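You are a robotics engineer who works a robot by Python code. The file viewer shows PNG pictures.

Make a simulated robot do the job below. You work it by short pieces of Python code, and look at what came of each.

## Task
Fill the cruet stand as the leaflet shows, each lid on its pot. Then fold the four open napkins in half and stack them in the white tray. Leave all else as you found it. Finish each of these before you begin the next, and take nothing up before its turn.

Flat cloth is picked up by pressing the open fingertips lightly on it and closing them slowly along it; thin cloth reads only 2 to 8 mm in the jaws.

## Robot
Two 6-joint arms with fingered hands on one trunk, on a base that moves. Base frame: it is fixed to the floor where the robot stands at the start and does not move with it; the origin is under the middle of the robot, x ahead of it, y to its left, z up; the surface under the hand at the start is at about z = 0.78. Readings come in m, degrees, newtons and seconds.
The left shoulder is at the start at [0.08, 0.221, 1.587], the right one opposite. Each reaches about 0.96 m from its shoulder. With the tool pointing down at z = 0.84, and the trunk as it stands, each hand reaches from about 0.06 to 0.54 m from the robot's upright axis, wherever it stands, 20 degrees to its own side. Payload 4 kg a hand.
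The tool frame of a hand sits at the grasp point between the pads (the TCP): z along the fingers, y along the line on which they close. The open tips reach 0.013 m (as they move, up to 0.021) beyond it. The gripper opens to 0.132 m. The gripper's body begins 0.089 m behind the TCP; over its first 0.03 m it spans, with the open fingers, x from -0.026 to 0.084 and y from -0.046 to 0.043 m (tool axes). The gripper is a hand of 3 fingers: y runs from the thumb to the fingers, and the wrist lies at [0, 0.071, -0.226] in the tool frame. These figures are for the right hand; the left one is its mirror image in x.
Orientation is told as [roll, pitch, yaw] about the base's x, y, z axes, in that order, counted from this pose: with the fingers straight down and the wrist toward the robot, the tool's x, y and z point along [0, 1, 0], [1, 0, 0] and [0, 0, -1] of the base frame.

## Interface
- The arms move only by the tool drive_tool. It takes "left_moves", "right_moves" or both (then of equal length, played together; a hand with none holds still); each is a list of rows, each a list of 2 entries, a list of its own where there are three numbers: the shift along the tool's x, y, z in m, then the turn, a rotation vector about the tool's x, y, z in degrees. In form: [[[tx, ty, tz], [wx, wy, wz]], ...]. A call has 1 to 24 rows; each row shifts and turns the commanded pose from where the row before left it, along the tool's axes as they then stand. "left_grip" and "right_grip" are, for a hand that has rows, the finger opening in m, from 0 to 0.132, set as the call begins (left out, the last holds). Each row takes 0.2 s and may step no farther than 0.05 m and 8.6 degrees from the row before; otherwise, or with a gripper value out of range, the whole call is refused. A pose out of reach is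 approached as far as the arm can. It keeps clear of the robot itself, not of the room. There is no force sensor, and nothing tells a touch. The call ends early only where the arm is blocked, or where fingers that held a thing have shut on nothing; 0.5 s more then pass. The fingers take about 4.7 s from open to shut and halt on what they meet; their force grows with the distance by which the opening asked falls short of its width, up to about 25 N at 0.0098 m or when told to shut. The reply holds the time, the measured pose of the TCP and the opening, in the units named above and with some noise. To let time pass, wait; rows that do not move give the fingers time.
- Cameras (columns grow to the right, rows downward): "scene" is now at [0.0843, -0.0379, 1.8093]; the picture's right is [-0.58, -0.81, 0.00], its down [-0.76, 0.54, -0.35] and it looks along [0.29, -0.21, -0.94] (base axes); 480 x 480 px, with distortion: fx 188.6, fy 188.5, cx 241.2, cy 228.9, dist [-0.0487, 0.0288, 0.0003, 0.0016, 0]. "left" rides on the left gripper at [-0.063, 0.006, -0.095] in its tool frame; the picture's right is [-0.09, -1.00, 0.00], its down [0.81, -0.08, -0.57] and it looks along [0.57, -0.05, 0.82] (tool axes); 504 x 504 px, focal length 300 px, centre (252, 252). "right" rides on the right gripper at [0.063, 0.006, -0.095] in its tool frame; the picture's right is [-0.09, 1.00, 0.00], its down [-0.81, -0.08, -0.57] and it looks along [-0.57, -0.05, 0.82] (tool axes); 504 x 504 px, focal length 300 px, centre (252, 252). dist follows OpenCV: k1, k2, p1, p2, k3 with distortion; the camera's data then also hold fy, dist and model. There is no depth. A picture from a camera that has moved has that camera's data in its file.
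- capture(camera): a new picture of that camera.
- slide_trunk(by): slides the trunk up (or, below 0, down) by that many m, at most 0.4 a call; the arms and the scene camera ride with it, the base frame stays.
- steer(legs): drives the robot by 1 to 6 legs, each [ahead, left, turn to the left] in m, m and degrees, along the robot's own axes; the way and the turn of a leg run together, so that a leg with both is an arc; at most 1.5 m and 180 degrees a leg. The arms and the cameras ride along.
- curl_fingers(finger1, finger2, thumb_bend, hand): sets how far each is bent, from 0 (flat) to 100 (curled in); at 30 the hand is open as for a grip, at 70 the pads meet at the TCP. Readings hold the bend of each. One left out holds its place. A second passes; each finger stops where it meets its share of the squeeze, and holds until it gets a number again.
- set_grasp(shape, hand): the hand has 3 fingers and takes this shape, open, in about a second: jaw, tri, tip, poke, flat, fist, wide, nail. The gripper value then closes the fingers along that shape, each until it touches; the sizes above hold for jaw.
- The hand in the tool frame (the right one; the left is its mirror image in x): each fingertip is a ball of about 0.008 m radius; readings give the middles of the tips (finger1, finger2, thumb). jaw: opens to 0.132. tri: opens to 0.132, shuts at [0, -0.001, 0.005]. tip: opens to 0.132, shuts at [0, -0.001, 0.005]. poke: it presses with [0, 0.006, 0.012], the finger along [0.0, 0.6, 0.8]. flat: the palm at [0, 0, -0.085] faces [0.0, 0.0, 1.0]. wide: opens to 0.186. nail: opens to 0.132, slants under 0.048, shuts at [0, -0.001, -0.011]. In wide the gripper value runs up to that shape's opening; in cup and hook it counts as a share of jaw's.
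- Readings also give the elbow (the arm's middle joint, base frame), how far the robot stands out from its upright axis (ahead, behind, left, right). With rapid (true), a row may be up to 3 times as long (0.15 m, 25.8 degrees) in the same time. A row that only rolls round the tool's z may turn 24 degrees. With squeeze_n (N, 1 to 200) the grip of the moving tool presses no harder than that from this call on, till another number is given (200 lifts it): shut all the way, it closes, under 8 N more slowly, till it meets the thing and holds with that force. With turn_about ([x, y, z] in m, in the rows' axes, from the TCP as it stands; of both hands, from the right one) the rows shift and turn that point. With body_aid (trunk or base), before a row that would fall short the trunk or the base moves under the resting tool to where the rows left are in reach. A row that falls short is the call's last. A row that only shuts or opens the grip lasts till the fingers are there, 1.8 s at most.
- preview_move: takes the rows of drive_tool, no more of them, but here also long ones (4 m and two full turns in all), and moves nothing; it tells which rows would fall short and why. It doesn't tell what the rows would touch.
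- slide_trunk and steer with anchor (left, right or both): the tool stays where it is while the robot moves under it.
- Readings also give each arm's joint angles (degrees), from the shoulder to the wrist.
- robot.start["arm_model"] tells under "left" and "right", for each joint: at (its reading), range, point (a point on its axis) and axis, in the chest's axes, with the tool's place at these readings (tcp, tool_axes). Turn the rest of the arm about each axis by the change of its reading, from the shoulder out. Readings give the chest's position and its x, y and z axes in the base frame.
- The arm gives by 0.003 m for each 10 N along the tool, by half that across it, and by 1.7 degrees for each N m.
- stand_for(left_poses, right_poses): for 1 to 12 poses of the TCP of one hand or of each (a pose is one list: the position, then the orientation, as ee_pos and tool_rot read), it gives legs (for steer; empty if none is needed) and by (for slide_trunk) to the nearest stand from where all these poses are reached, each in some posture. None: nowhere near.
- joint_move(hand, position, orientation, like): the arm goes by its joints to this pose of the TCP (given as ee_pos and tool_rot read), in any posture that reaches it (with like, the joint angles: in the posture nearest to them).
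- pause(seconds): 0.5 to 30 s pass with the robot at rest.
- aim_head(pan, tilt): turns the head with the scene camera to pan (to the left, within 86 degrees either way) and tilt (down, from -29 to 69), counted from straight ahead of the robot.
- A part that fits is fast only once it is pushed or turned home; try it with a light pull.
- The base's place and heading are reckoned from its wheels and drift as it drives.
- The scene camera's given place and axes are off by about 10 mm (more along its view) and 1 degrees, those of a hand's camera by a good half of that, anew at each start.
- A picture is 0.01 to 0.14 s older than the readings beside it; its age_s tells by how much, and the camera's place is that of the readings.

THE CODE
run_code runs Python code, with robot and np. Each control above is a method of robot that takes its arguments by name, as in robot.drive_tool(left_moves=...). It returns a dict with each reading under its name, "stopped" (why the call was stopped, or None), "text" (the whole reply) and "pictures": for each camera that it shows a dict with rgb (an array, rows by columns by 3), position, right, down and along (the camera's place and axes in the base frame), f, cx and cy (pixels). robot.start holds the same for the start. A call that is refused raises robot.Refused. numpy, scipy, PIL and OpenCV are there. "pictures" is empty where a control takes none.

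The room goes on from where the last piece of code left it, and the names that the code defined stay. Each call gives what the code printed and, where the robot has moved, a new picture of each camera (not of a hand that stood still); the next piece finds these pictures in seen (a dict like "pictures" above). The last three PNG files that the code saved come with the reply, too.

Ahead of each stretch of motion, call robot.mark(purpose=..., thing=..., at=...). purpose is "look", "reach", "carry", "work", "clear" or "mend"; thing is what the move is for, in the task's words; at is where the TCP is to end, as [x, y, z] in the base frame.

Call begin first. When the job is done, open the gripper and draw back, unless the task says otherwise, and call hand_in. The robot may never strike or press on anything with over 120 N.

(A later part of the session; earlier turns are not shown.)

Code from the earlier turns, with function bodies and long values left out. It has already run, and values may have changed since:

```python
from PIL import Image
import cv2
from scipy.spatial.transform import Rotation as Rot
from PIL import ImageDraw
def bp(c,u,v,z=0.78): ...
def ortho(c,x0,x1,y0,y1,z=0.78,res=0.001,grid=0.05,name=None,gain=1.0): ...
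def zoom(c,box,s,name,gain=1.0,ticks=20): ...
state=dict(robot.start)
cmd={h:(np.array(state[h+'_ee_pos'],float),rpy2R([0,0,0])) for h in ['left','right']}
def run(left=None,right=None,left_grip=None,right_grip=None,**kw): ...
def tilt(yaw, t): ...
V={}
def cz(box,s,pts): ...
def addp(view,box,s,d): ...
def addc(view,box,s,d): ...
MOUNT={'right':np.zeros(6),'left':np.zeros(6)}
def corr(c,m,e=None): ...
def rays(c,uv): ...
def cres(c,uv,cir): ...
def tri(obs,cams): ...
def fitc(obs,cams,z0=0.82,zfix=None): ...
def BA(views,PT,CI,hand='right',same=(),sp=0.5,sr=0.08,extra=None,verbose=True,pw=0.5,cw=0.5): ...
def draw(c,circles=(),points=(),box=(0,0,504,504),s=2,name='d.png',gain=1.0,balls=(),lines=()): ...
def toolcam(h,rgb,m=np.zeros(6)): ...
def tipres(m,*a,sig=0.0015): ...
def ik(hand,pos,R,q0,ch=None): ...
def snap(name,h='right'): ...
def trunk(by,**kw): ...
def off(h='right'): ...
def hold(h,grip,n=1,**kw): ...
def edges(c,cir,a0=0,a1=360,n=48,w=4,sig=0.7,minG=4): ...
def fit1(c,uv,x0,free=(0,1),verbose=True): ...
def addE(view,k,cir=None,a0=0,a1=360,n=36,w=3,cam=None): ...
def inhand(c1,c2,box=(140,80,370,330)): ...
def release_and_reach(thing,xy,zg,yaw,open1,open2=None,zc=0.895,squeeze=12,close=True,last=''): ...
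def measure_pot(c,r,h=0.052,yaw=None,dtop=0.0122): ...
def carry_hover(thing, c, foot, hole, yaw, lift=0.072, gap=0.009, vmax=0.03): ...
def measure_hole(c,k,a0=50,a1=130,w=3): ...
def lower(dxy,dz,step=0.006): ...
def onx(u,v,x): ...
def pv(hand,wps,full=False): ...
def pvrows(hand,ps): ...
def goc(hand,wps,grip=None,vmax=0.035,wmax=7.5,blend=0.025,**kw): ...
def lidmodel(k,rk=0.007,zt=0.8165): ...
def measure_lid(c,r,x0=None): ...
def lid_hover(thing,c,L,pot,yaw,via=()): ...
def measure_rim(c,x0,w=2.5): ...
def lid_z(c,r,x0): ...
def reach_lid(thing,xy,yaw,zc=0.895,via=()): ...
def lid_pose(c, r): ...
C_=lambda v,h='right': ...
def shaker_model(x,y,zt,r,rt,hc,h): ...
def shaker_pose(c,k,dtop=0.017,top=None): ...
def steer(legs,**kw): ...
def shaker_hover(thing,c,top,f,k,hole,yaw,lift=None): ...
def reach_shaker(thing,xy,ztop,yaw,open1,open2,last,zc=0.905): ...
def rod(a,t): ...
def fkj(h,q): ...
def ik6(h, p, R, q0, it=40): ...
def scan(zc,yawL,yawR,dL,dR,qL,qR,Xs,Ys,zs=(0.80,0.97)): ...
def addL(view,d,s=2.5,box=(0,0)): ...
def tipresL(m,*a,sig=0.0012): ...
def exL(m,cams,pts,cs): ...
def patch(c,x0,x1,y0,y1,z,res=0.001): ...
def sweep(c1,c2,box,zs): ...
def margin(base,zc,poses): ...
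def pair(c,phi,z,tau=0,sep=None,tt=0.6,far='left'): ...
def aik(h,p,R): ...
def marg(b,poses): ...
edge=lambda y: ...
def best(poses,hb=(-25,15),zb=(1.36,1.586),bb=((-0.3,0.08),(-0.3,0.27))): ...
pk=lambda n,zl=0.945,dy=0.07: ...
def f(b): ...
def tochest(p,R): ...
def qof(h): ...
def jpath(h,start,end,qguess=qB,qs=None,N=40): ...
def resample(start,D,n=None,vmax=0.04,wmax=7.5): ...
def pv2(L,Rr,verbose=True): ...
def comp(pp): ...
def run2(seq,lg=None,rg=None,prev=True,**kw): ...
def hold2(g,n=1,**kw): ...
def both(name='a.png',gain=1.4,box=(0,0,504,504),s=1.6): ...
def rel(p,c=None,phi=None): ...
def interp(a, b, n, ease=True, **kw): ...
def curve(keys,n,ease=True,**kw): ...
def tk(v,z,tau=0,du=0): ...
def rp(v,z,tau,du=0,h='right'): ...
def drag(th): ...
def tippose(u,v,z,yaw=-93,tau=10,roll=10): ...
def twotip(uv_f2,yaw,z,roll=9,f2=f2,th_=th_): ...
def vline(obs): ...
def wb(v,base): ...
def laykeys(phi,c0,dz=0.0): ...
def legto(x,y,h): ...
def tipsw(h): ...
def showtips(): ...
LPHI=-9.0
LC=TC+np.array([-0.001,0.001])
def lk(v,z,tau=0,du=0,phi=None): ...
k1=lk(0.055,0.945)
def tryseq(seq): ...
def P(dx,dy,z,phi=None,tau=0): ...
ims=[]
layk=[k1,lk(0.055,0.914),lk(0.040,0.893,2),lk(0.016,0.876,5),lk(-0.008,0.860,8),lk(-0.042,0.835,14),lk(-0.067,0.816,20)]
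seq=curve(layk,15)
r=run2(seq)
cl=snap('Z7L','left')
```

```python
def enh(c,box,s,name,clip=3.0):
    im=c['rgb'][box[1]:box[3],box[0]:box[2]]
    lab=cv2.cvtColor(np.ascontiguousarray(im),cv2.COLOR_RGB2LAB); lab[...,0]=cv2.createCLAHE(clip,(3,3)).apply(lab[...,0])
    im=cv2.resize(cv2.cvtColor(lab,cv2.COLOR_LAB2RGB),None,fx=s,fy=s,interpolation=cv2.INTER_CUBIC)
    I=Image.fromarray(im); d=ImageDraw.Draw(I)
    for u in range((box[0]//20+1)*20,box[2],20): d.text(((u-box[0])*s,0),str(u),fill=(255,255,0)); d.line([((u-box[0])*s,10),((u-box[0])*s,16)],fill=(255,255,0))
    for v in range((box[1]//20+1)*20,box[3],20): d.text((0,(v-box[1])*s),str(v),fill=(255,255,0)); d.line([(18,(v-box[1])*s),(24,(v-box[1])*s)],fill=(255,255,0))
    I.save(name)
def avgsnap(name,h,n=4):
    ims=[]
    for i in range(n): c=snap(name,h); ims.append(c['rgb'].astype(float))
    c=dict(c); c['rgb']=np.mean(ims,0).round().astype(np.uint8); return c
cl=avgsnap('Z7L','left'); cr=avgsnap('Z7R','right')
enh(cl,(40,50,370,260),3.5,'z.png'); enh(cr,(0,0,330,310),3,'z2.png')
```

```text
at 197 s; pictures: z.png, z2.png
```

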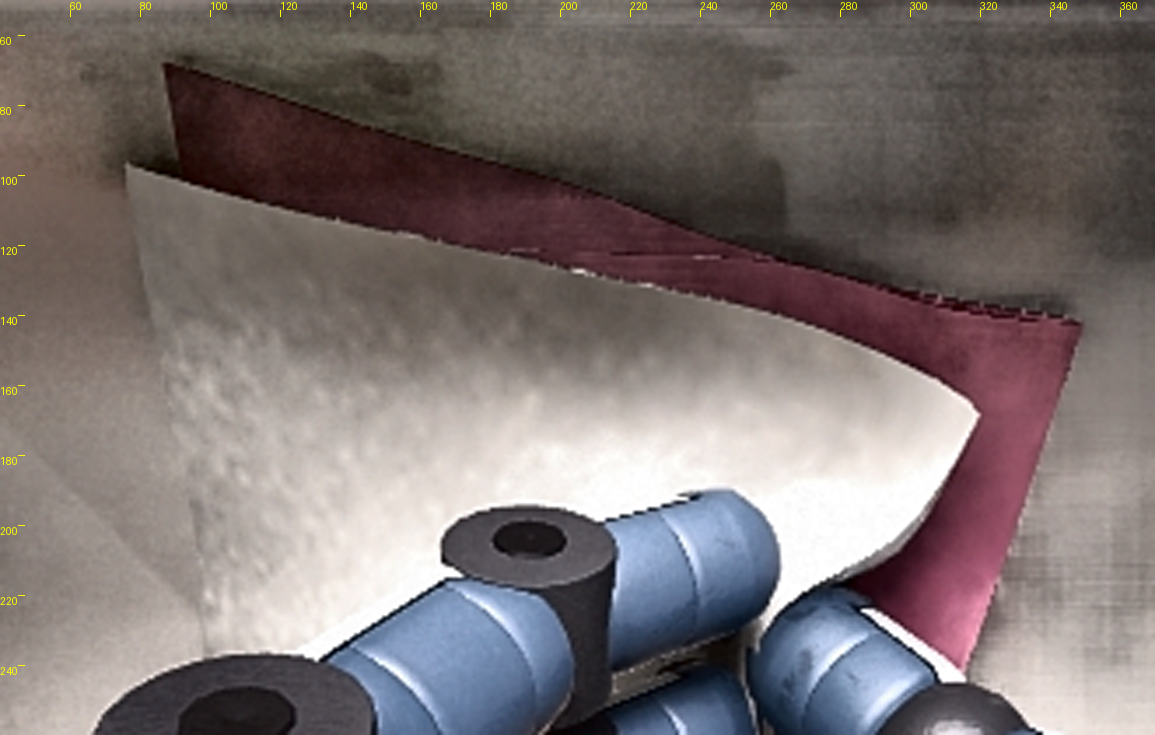

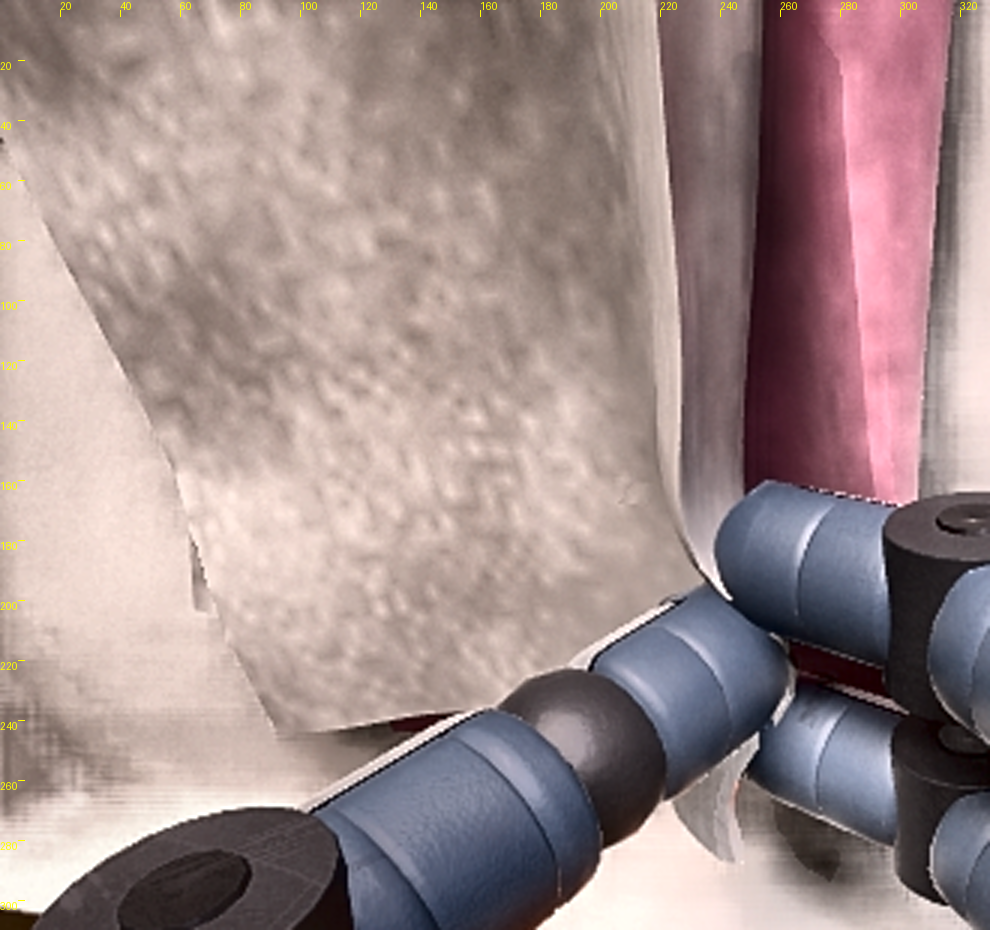

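```python
for n,c,u,v,z in [('top FL',cl,76,97,0.792),('top NL',cr,92,246,0.794),('bot NL',cr,65,203,0.792),('pink FLb',cl,87,68,0.787),('pink FR',cl,348,142,0.789),('edge',cl,98,232,0.792),('edge',cr,3,50,0.792)]:
    p=bp(c,u,v,z); print(n,np.round(p,4),rel(p,LC,LPHI))
enh(cl,(130,230,370,460),4.2,'z.png',2.0)
r=robot.capture(camera='scene'); sc=r['pictures']['scene']; zoom(sc,(160,200,280,310),8,'z2.png',gain=1.3)
```

```text
top FL [ 0.4294 -0.1559  0.792 ] [0.1247 0.033 ]
top NL [ 0.1813 -0.1059  0.794 ] [-0.1281  0.0436]
bot NL [ 0.2078 -0.1022  0.792 ] [-0.1025  0.0514]
pink FLb [ 0.4403 -0.1625  0.787 ] [0.1366 0.0283]
pink FR [ 0.4127 -0.2784  0.789 ] [ 0.1274 -0.0905]
edge [ 0.3557 -0.1377  0.792 ] [0.0491 0.0394]
edge [ 0.2743 -0.12    0.792 ] [-0.034   0.0443]
at 197 s; pictures: z.png, z2.png
```

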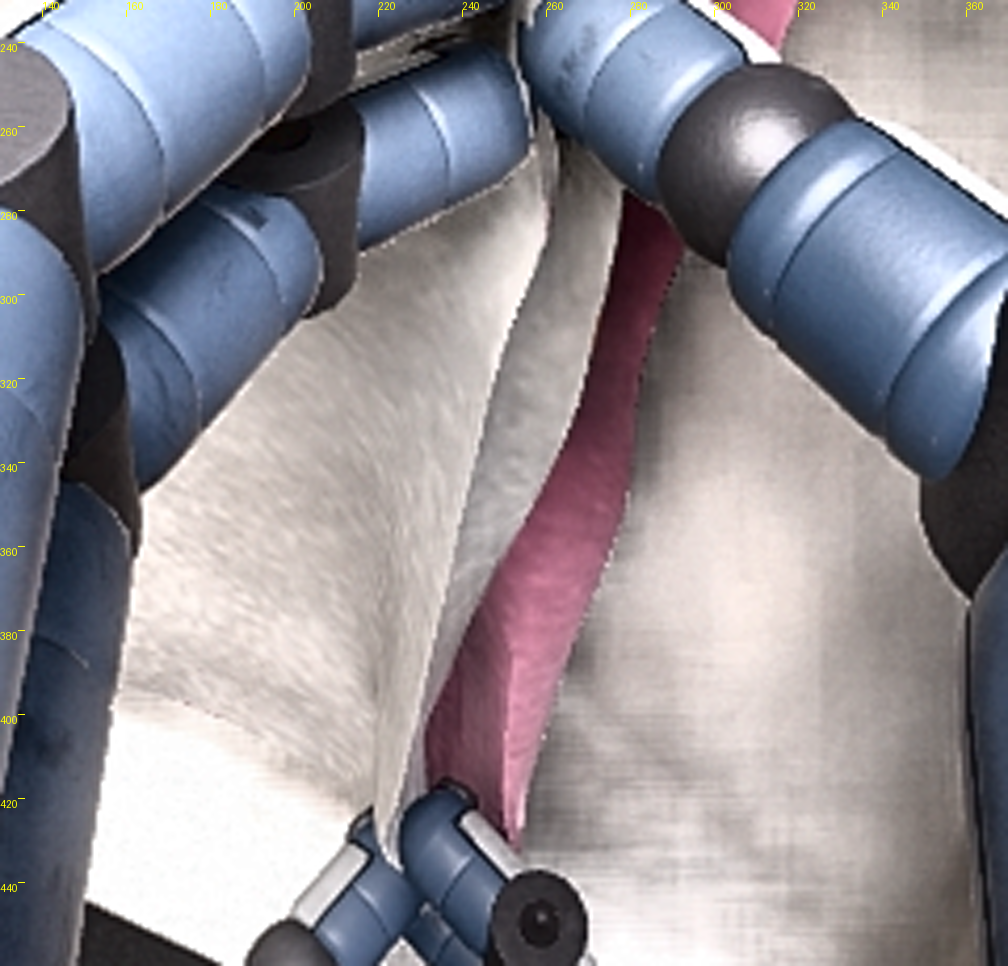

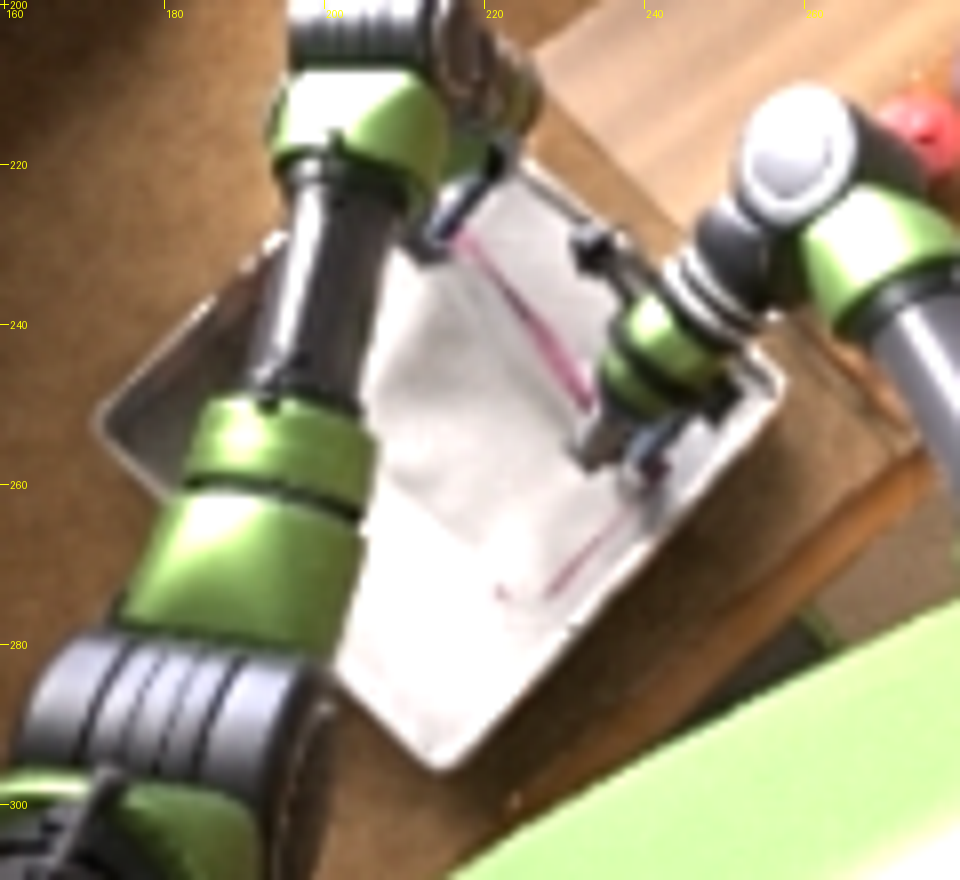

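```python
seq=curve([layk[-1],layk[-2],lk(-0.012,0.864,7)],5)
robot.mark(purpose='mend',thing='white napkin',at=list(seq[-1]['left'][0]))
r=run2(seq); print(r['stopped'])
cl=avgsnap('Z8L','left',2); cr=avgsnap('Z8R','right',2); both('b.png',1.0)
enh(cl,(100,50,400,300),3.5,'z.png',2.0)
```

```text
left t 198.5 pos [ 0.3876 -0.1949  0.8638] rot [-0.2, -7.6, 81.1] w 0.0 dev mm [-2.9 -0.1  3.2] deg [-0.  -0.2  0.1] q [-34.0, 5.8, 0.0, 91.4, 25.2, -76.6, 127.4]
right t 198.5 pos [ 0.2104 -0.1664  0.8637] rot [0.1, 6.3, -99.1] w 0.0 dev mm [ 0.3 -1.2  0.2] deg [-0.1 -0.1 -0.1] q [-17.8, -29.7, 0.0, 119.9, 45.5, -80.6, 99.2]
None
at 199 s; pictures: scene, right, left, b.png, z.png
```

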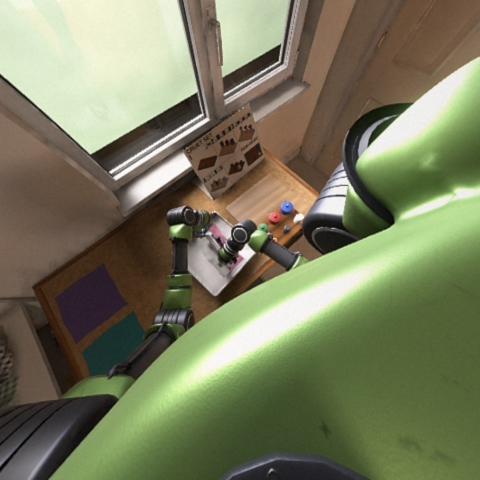

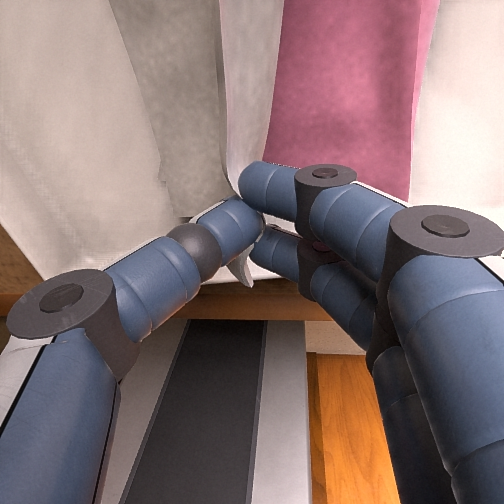

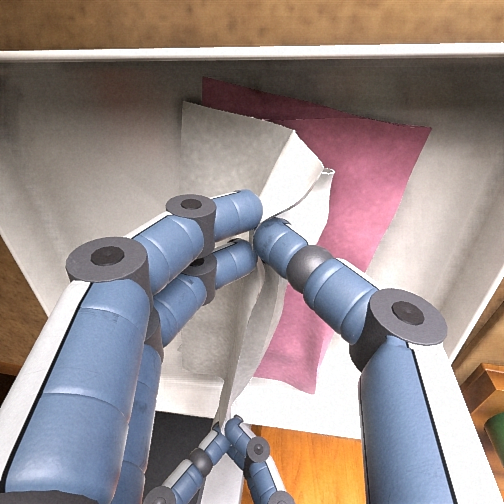

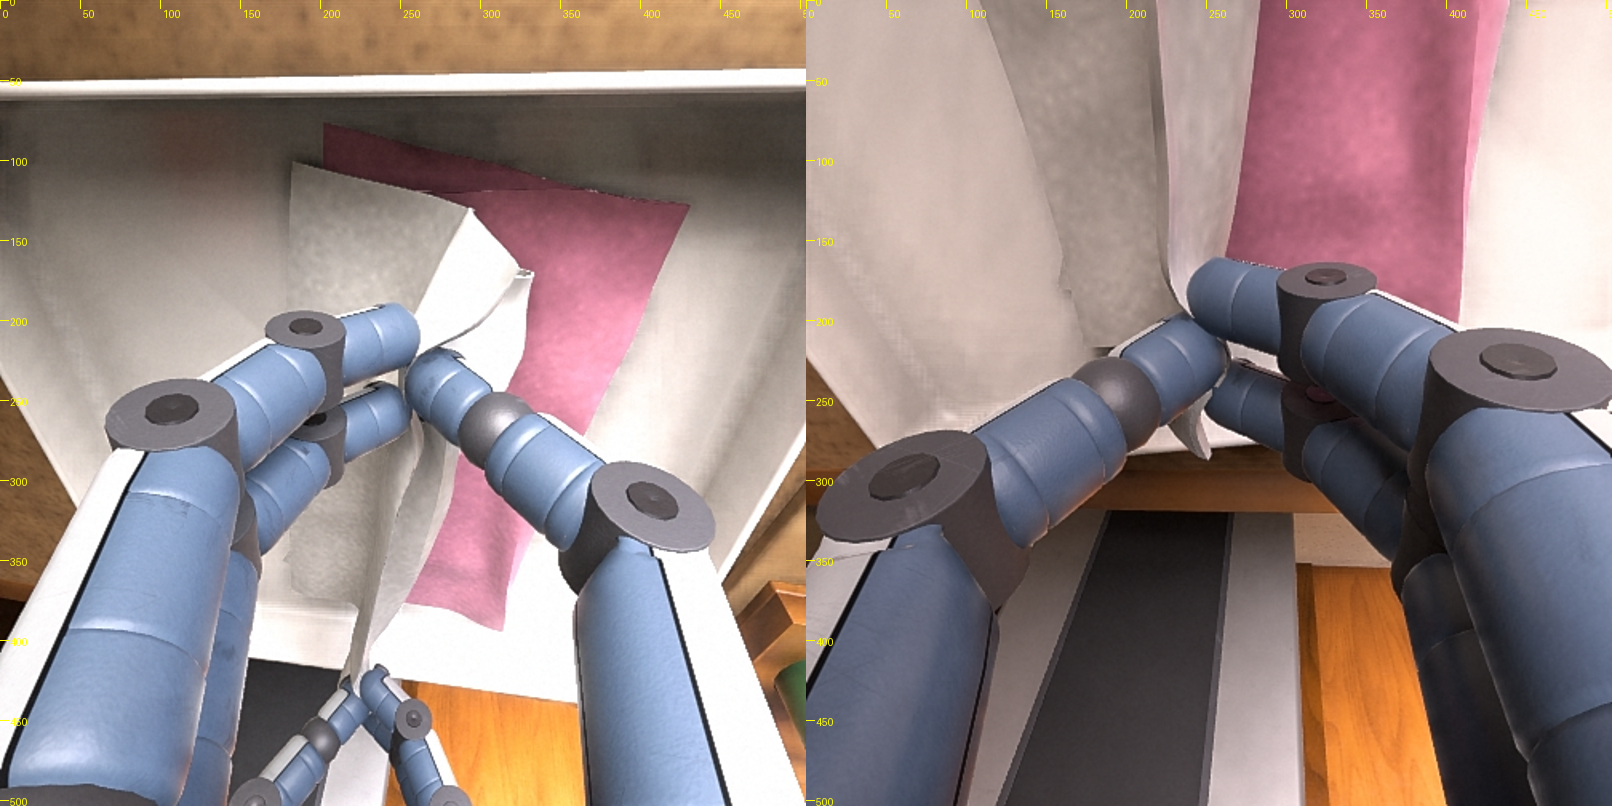

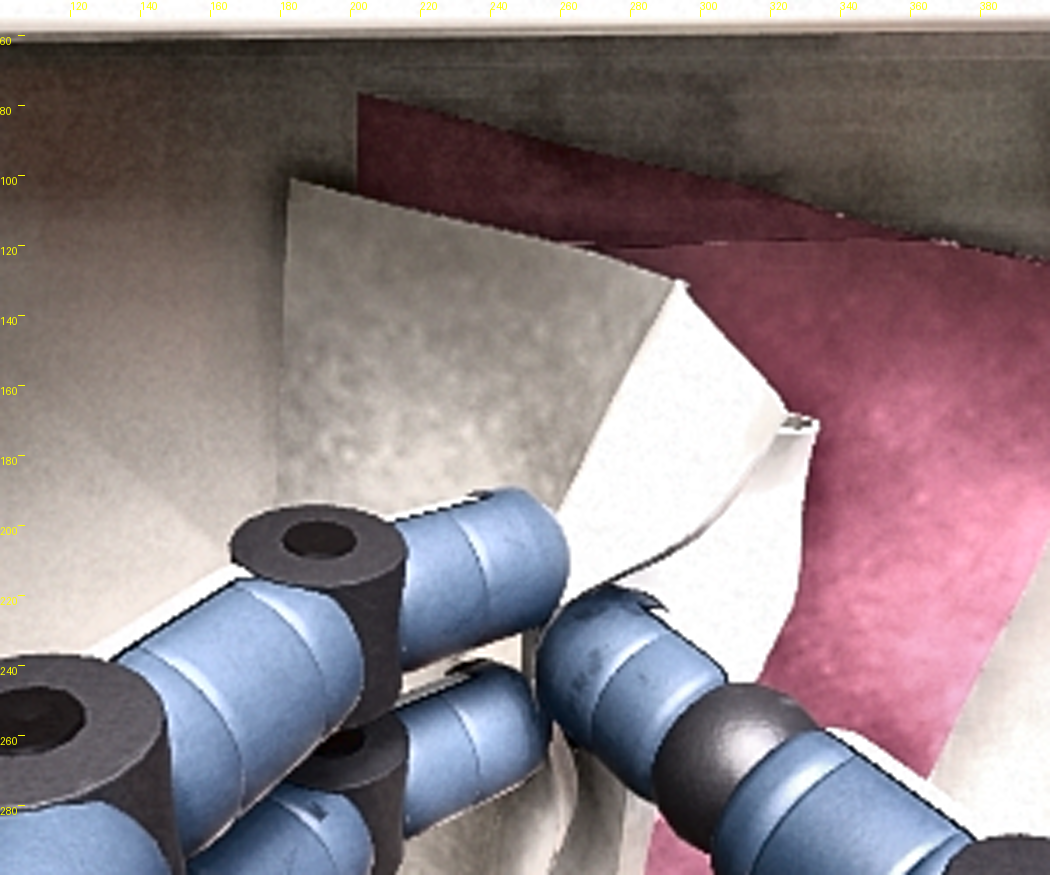

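```python
seq=curve([lk(-0.012,0.864,7),lk(0.018,0.892,2),lk(0.028,0.92),lk(0.02,0.945)],7)
robot.mark(purpose='mend',thing='white napkin',at=list(seq[-1]['left'][0]))
r=run2(seq); print(r['stopped'])
cl=avgsnap('Z9L','left',2); cr=avgsnap('Z9R','right',2); both('b.png',1.0)
enh(cl,(150,60,400,440),2.8,'z.png',2.0)
r=robot.capture(camera='scene'); sc=r['pictures']['scene']; zoom(sc,(160,200,280,310),8,'z2.png',gain=1.3)
```

```text
left t 201.0 pos [ 0.3924 -0.1633  0.9446] rot [-0.1, -0.6, 81.0] w 0.0 dev mm [-3.1 -0.1  3. ] deg [-0.  -0.1 -0. ] q [-27.1, 2.0, 0.0, 108.3, 32.6, -87.3, 127.0]
right t 201.0 pos [ 0.2154 -0.1345  0.945 ] rot [0.2, -0.4, -99.2] w 0.0 dev mm [ 0.3 -0.9  0.5] deg [ 0.2 -0.2 -0.2] q [-33.5, -25.7, 0.0, 132.8, 33.9, -85.9, 122.8]
None
at 203 s; pictures: scene, right, left, b.png, z.png, z2.png
```

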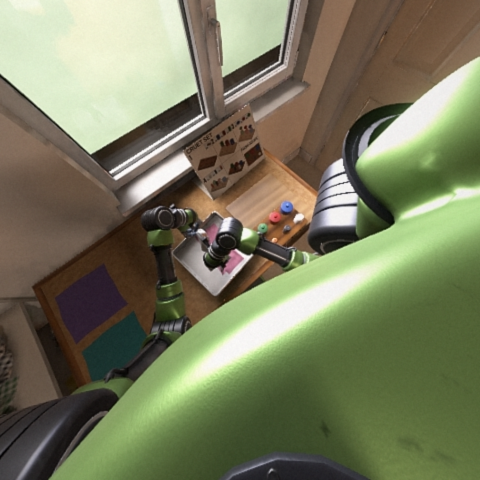

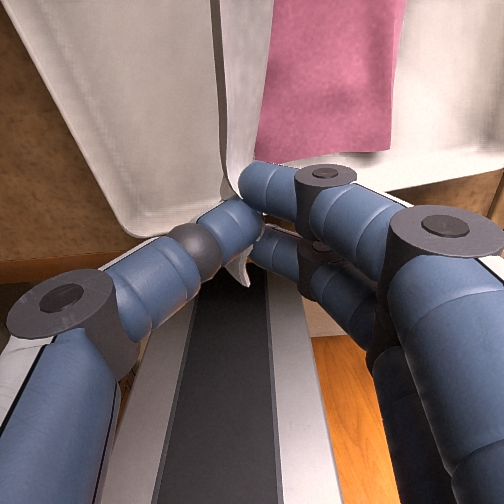

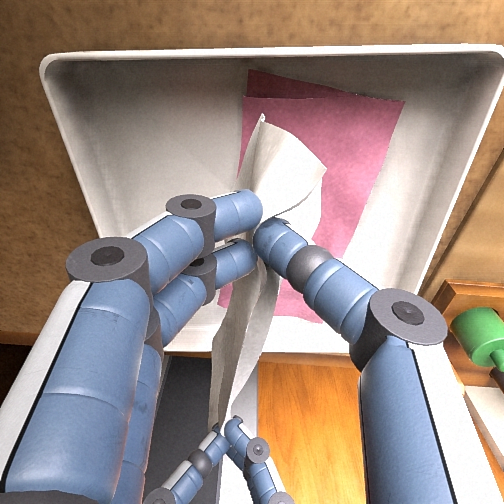

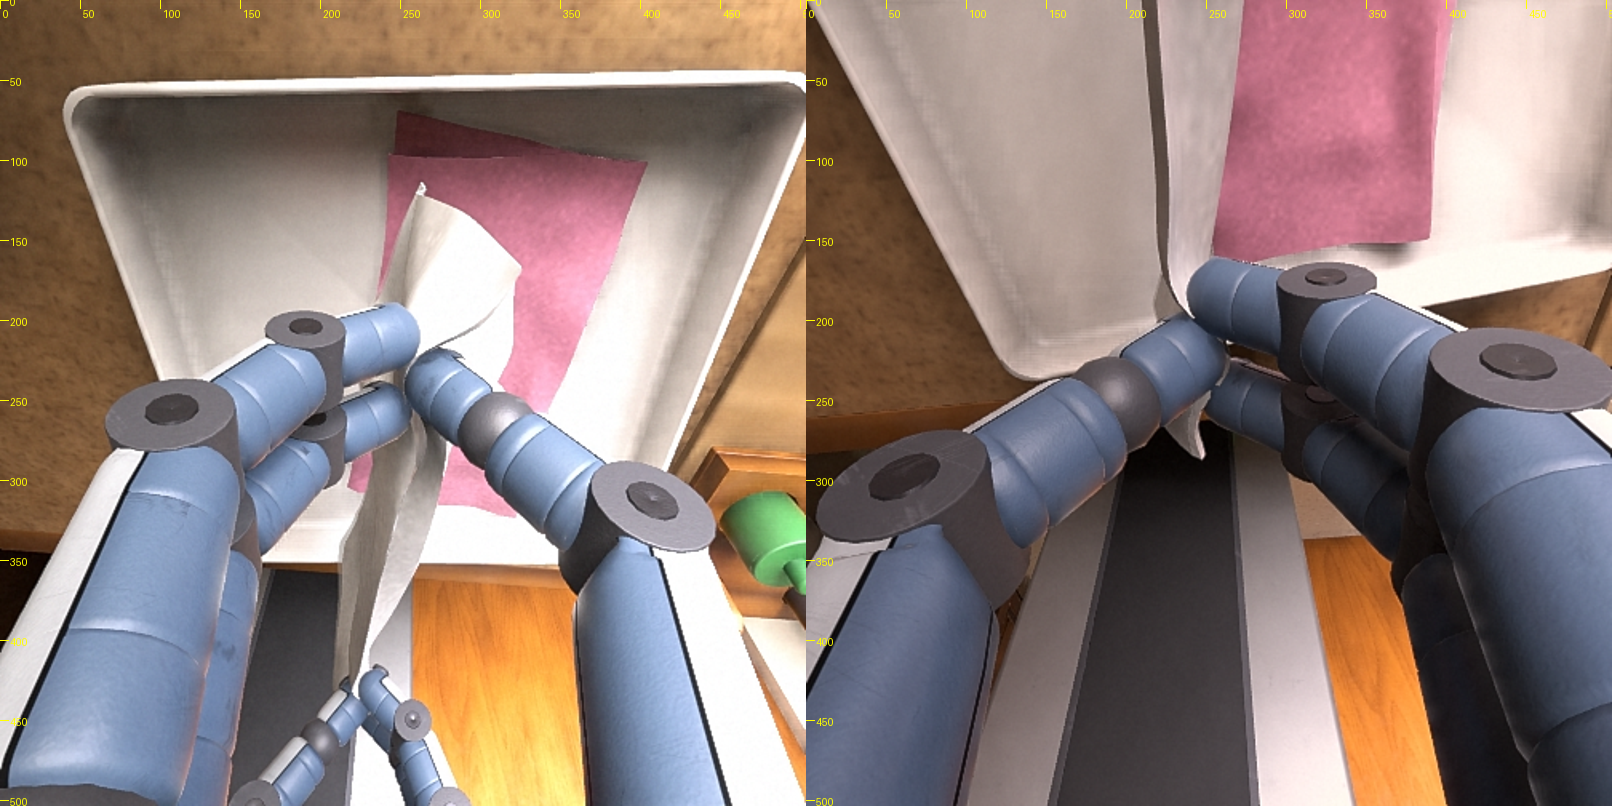

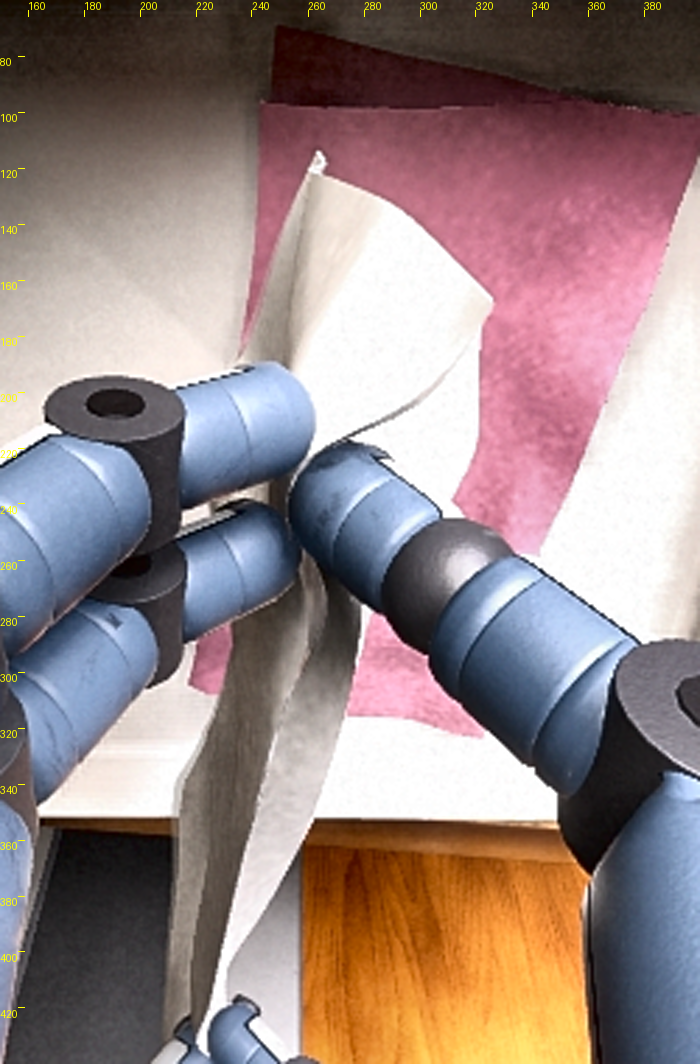

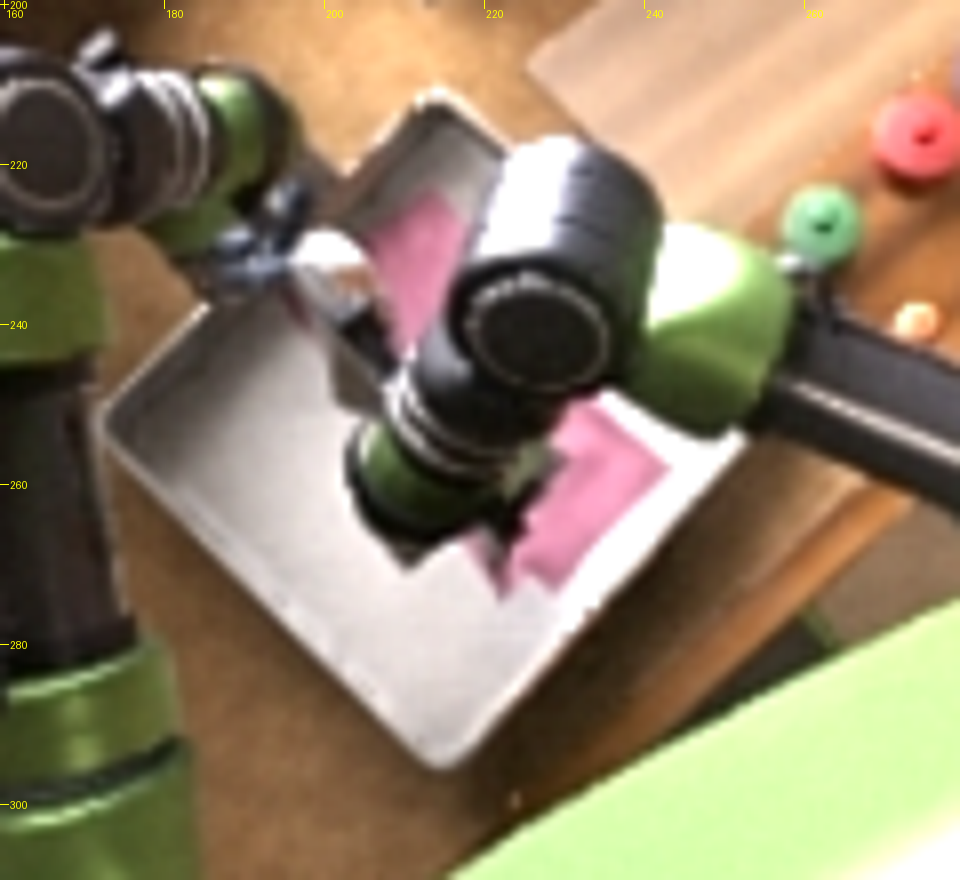

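```python
OFFS={h:off(h) for h in cmd}
k0=lk(0.02,0.945)
for tm in (-18,-12,-6):
    layB=[k0,lk(-0.05,0.946),lk(-0.09,0.94),lk(-0.096,0.918),lk(-0.086,0.896,tm*0.1),lk(-0.060,0.878,tm*0.25),lk(-0.035,0.862,tm*0.4),lk(-0.001,0.837,tm*0.7),lk(0.025,0.817,tm)]
    s=curve(layB,22); print(tm,tryseq(s),marg([*state['chest position'][:2],state['robot x, y, heading'][2],state['chest position'][2]],s))
```

```text
-18 every row is in reach (np.float64(11.568377530176903), 7, 'right', 'wrist')
-12 every row is in reach (np.float64(11.585601387047419), 7, 'right', 'wrist')
-6 every row is in reach (np.float64(11.603315331244275), 7, 'right', 'wrist')
at 206 s; pictures: scene
```

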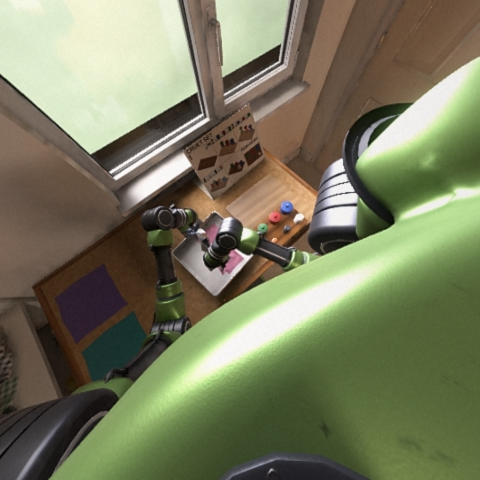

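```python
tm=-22
layB=[k0,lk(-0.05,0.946),lk(-0.09,0.94),lk(-0.096,0.918),lk(-0.086,0.896,tm*0.1),lk(-0.060,0.878,tm*0.25),lk(-0.030,0.860,tm*0.42),lk(-0.001,0.837,tm*0.7),lk(0.025,0.817,tm)]
print(tryseq(curve(layB,22)))
seq=curve(layB[:7],16)
robot.mark(purpose='carry',thing='white napkin',at=list(pair(layB[-1][:2],*layB[-1][2:])['left'][0]))
r=run2(seq); print(r['stopped'])
cl=avgsnap('Z10L','left',2); cr=avgsnap('Z10R','right',2); both('b.png',1.0)
enh(cl,(150,50,450,420),2.8,'z.png',2.0)
```

```text
every row is in reach
left t 211.5 pos [ 0.3849 -0.2132  0.8594] rot [0.0, 8.4, 81.1] w 0.0 dev mm [-3.4 -0.6  2.4] deg [ 0.2 -0.   0.1] q [-29.0, 1.9, 0.0, 91.9, 42.0, -68.2, 116.7]
right t 211.5 pos [ 0.2079 -0.1848  0.8595] rot [0.0, -9.5, -99.3] w 0.0 dev mm [ 0.8 -1.1 -0. ] deg [ 0.3 -0.1 -0.3] q [-29.8, -27.5, 0.0, 120.9, 27.7, -80.4, 113.8]
None
at 212 s; pictures: scene, right, left, b.png, z.png
```

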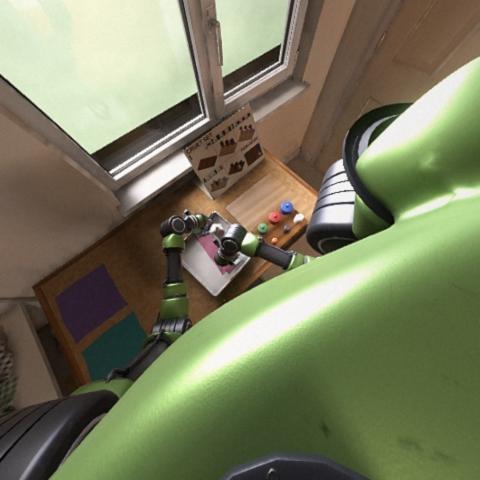

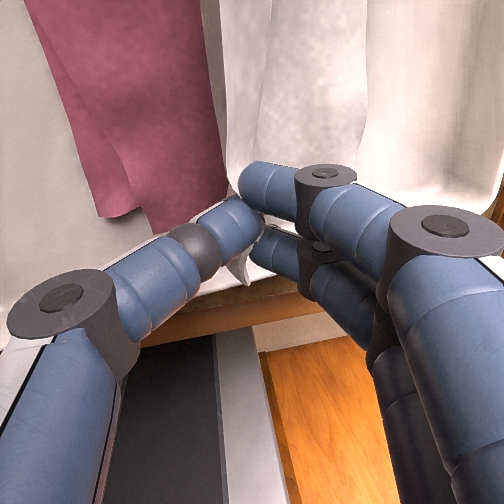

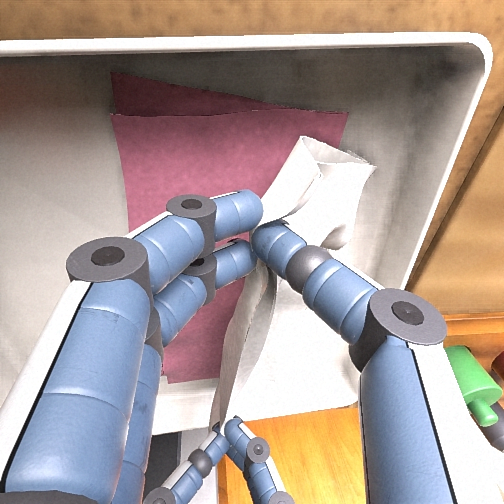

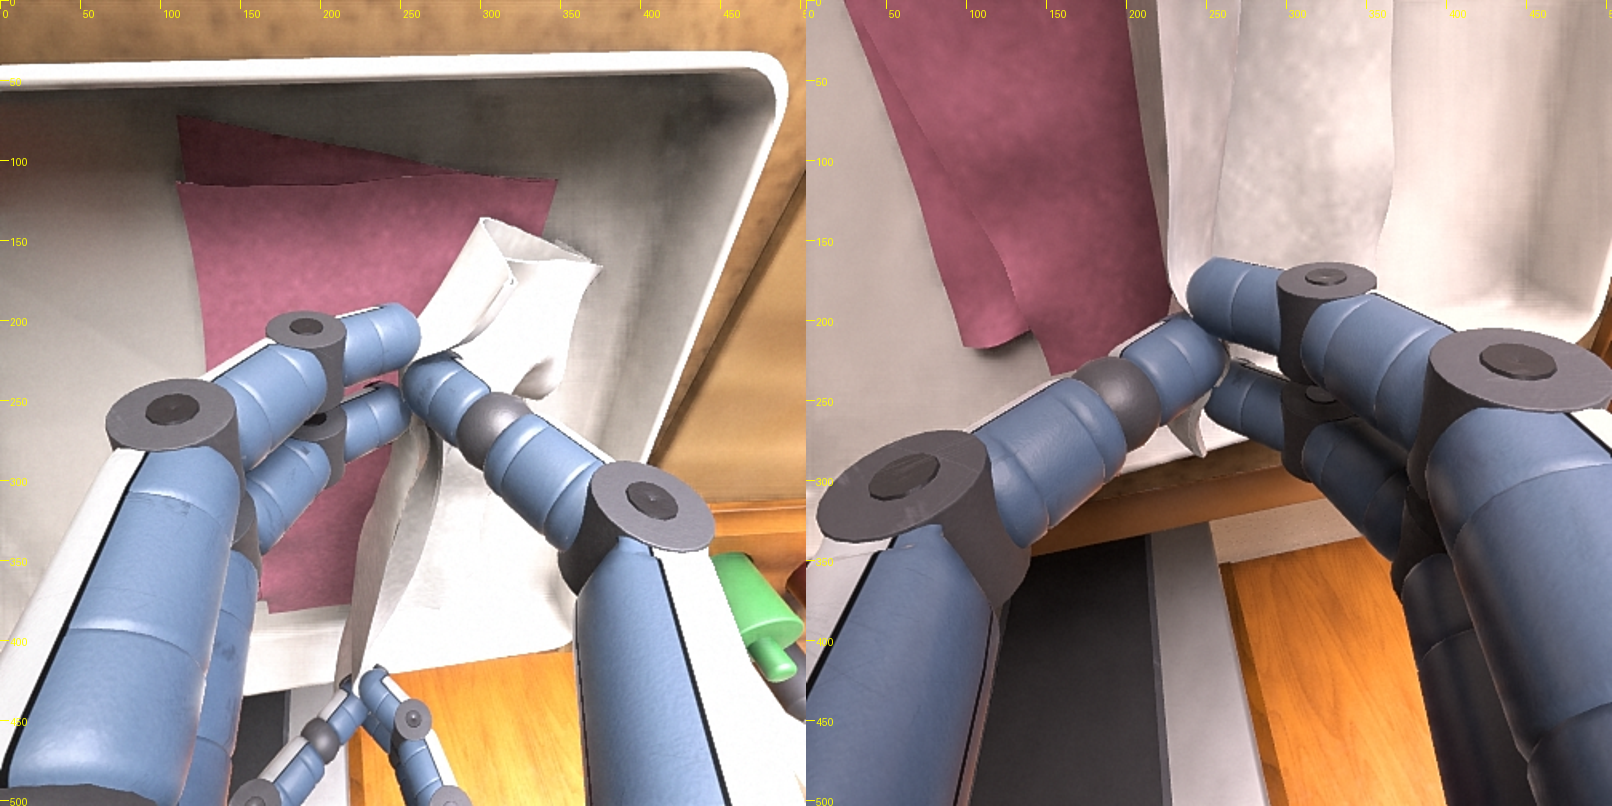

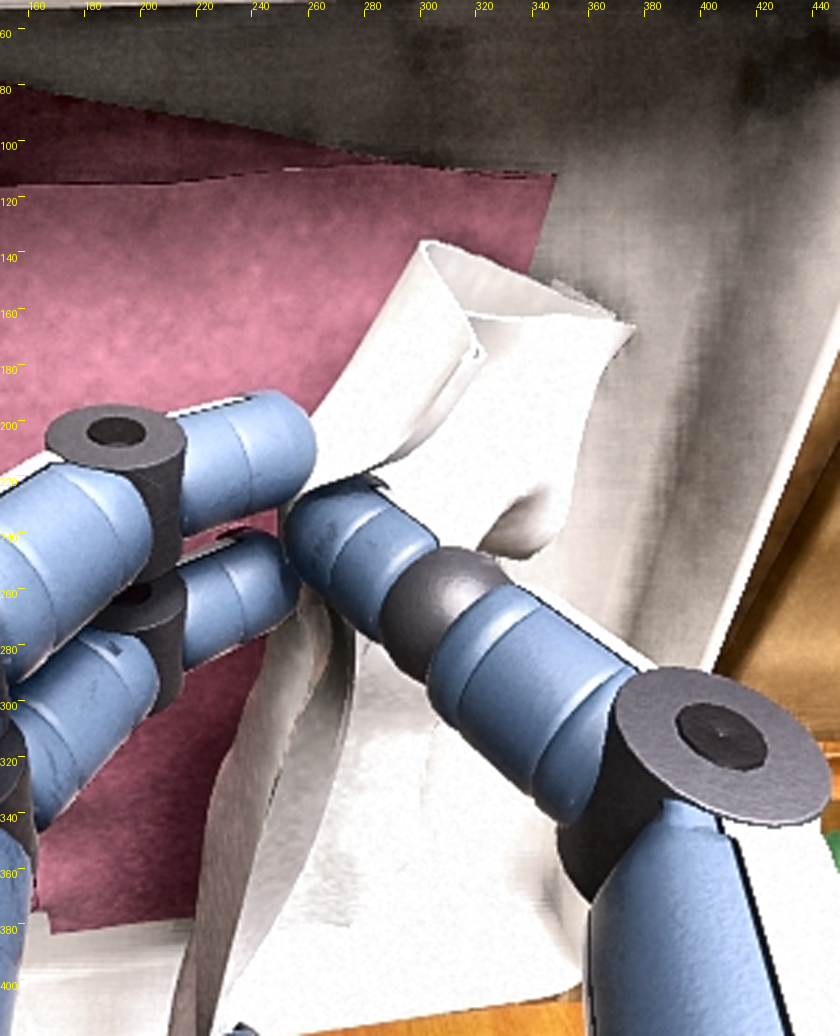

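```python
for n,c,u,v,z in [('top FR',cl,375,166,0.79),('bot FR',cl,349,151,0.788),('edge',cl,352,235,0.795),('edge',cl,301,335,0.792),('edge r',cr,367,100,0.792),('edge r',cr,357,160,0.792)]:
    p=bp(c,u,v,z); print(n,np.round(p,4),rel(p,LC,LPHI))
seq=curve(layB[6:],6)
r=run2(seq); print(r['stopped'])
cl=avgsnap('Z11L','left',2); cr=avgsnap('Z11R','right',2); both('b.png',1.0)
enh(cl,(200,80,500,450),2.8,'z.png',2.0)
```

```text
top FR [ 0.3816 -0.2972  0.79  ] [ 0.0996 -0.1141]
bot FR [ 0.3918 -0.2803  0.788 ] [ 0.1071 -0.0958]
edge [ 0.3363 -0.2874  0.795 ] [ 0.0534 -0.1114]
edge [ 0.2324 -0.2571  0.792 ] [-0.054  -0.0977]
edge r [ 0.2174 -0.2573  0.792 ] [-0.0687 -0.1003]
edge r [ 0.1883 -0.2509  0.792 ] [-0.0985 -0.0985]
left t 213.4 pos [ 0.3934 -0.1579  0.8164] rot [-0.1, 21.0, 80.9] w 0.0 dev mm [-3.5  0.3  2.4] deg [ 0.4 -0.2 -0.1] q [-15.2, -3.5, 0.0, 86.0, 61.8, -68.9, 92.8]
right t 213.4 pos [ 0.2166 -0.1306  0.8166] rot [0.2, -22.5, -99.3] w 0.0 dev mm [ 0.9 -1.3  0.1] deg [ 0.1 -0.2 -0.2] q [-51.2, -17.0, 0.0, 106.7, 12.0, -76.9, 135.3]
None
at 213 s; pictures: scene, right, left, b.png, z.png
```

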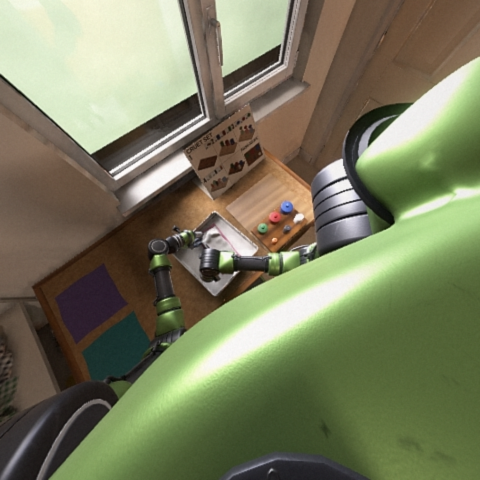

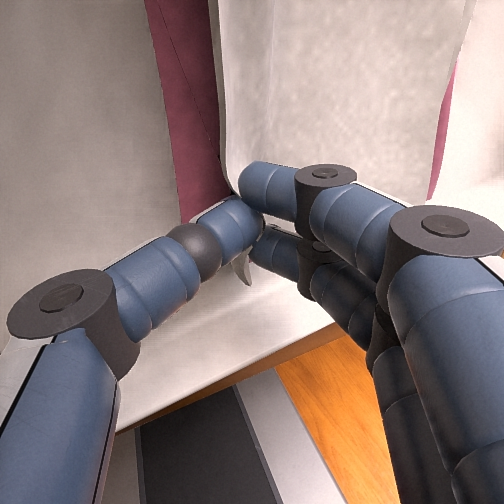

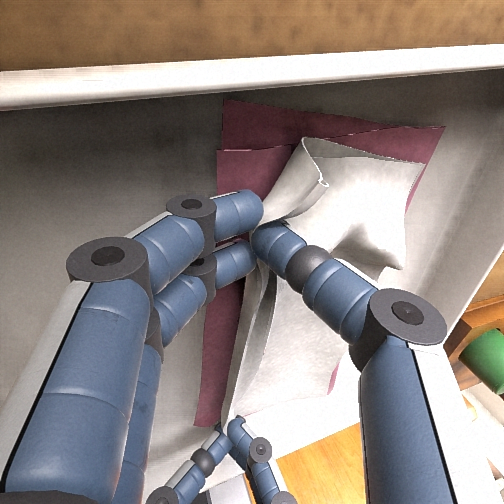

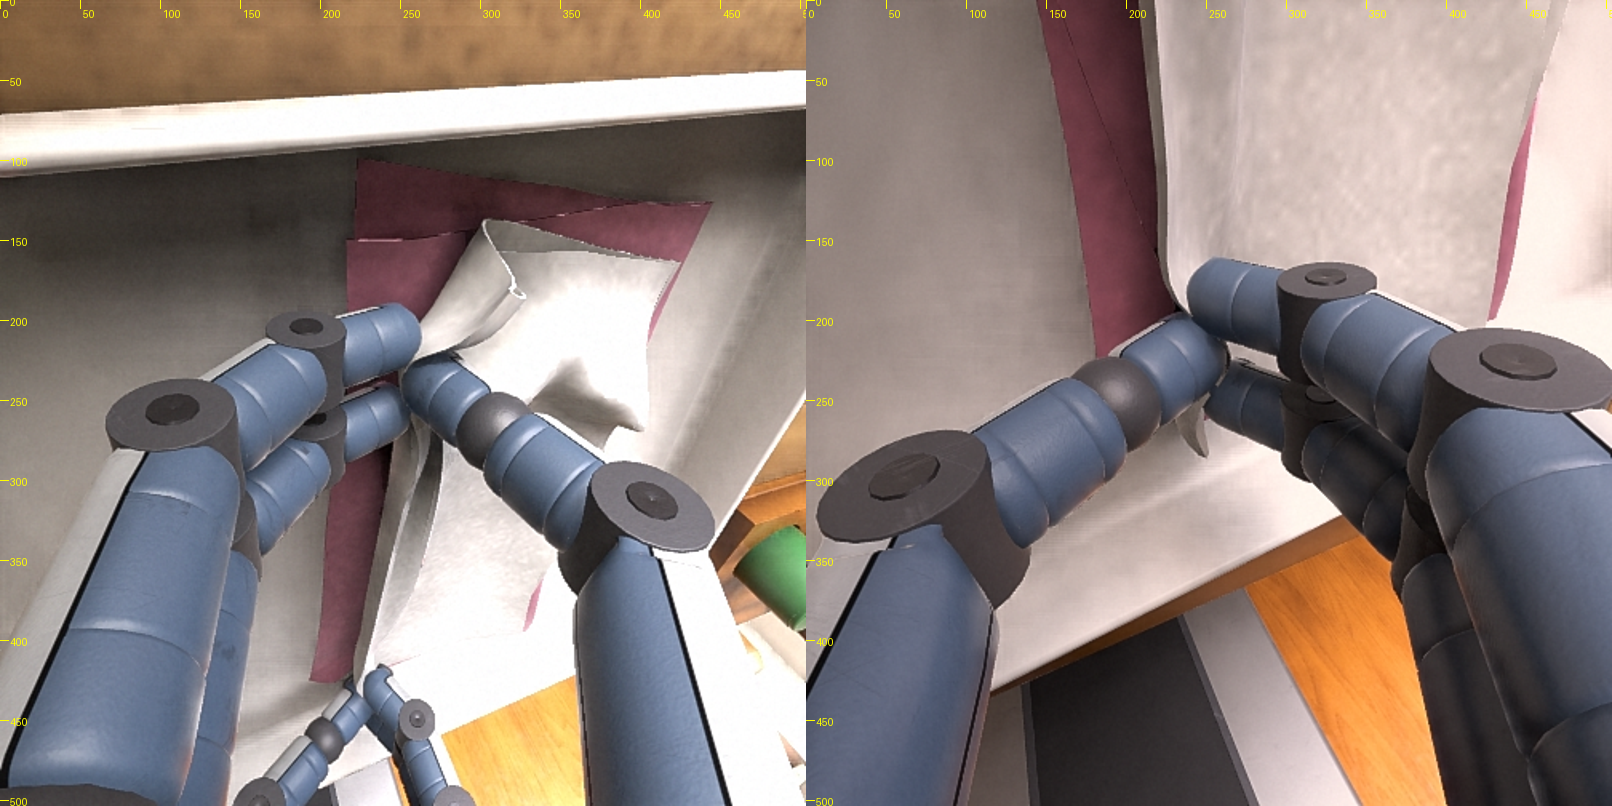

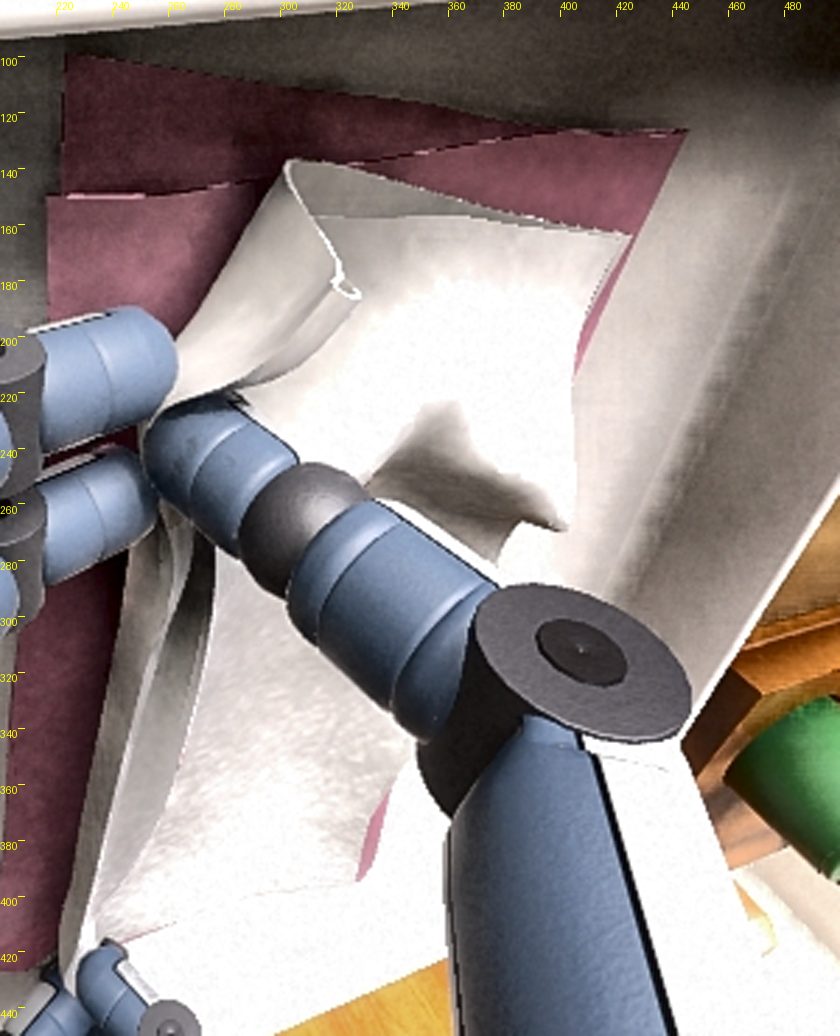

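```python
p0,R0=cmd['left']
L=[(p0+np.array([0.001,0.004,-0.002])*s,Rot.from_euler('z',20*s,degrees=True).as_matrix()@R0) for s in (0.2,0.5,0.8,1.0)]
assert pv2(L,[cmd['right']]*4)
robot.mark(purpose='work',thing='white napkin',at=list(L[-1][0]))
r=run(left=L); print(r['stopped'])
cl=avgsnap('Z12L','left',2); cr=avgsnap('Z12R','right',1); both('b.png',1.0)
ortho(cl,0.12,0.48,-0.35,0.0,0.792,0.0004,0.05,'o.png',0.95)
```

```text
left t 214.8 pos [ 0.3934 -0.1537  0.8141] rot [0.3, 21.3, 100.6] w 0.0 dev mm [-4.5  0.5  2.1] deg [-19.9  11.7  79.5] q [-18.9, -10.1, 0.0, 91.8, 58.8, -48.6, 105.6]
None
at 215 s; pictures: scene, left, b.png, o.png
```

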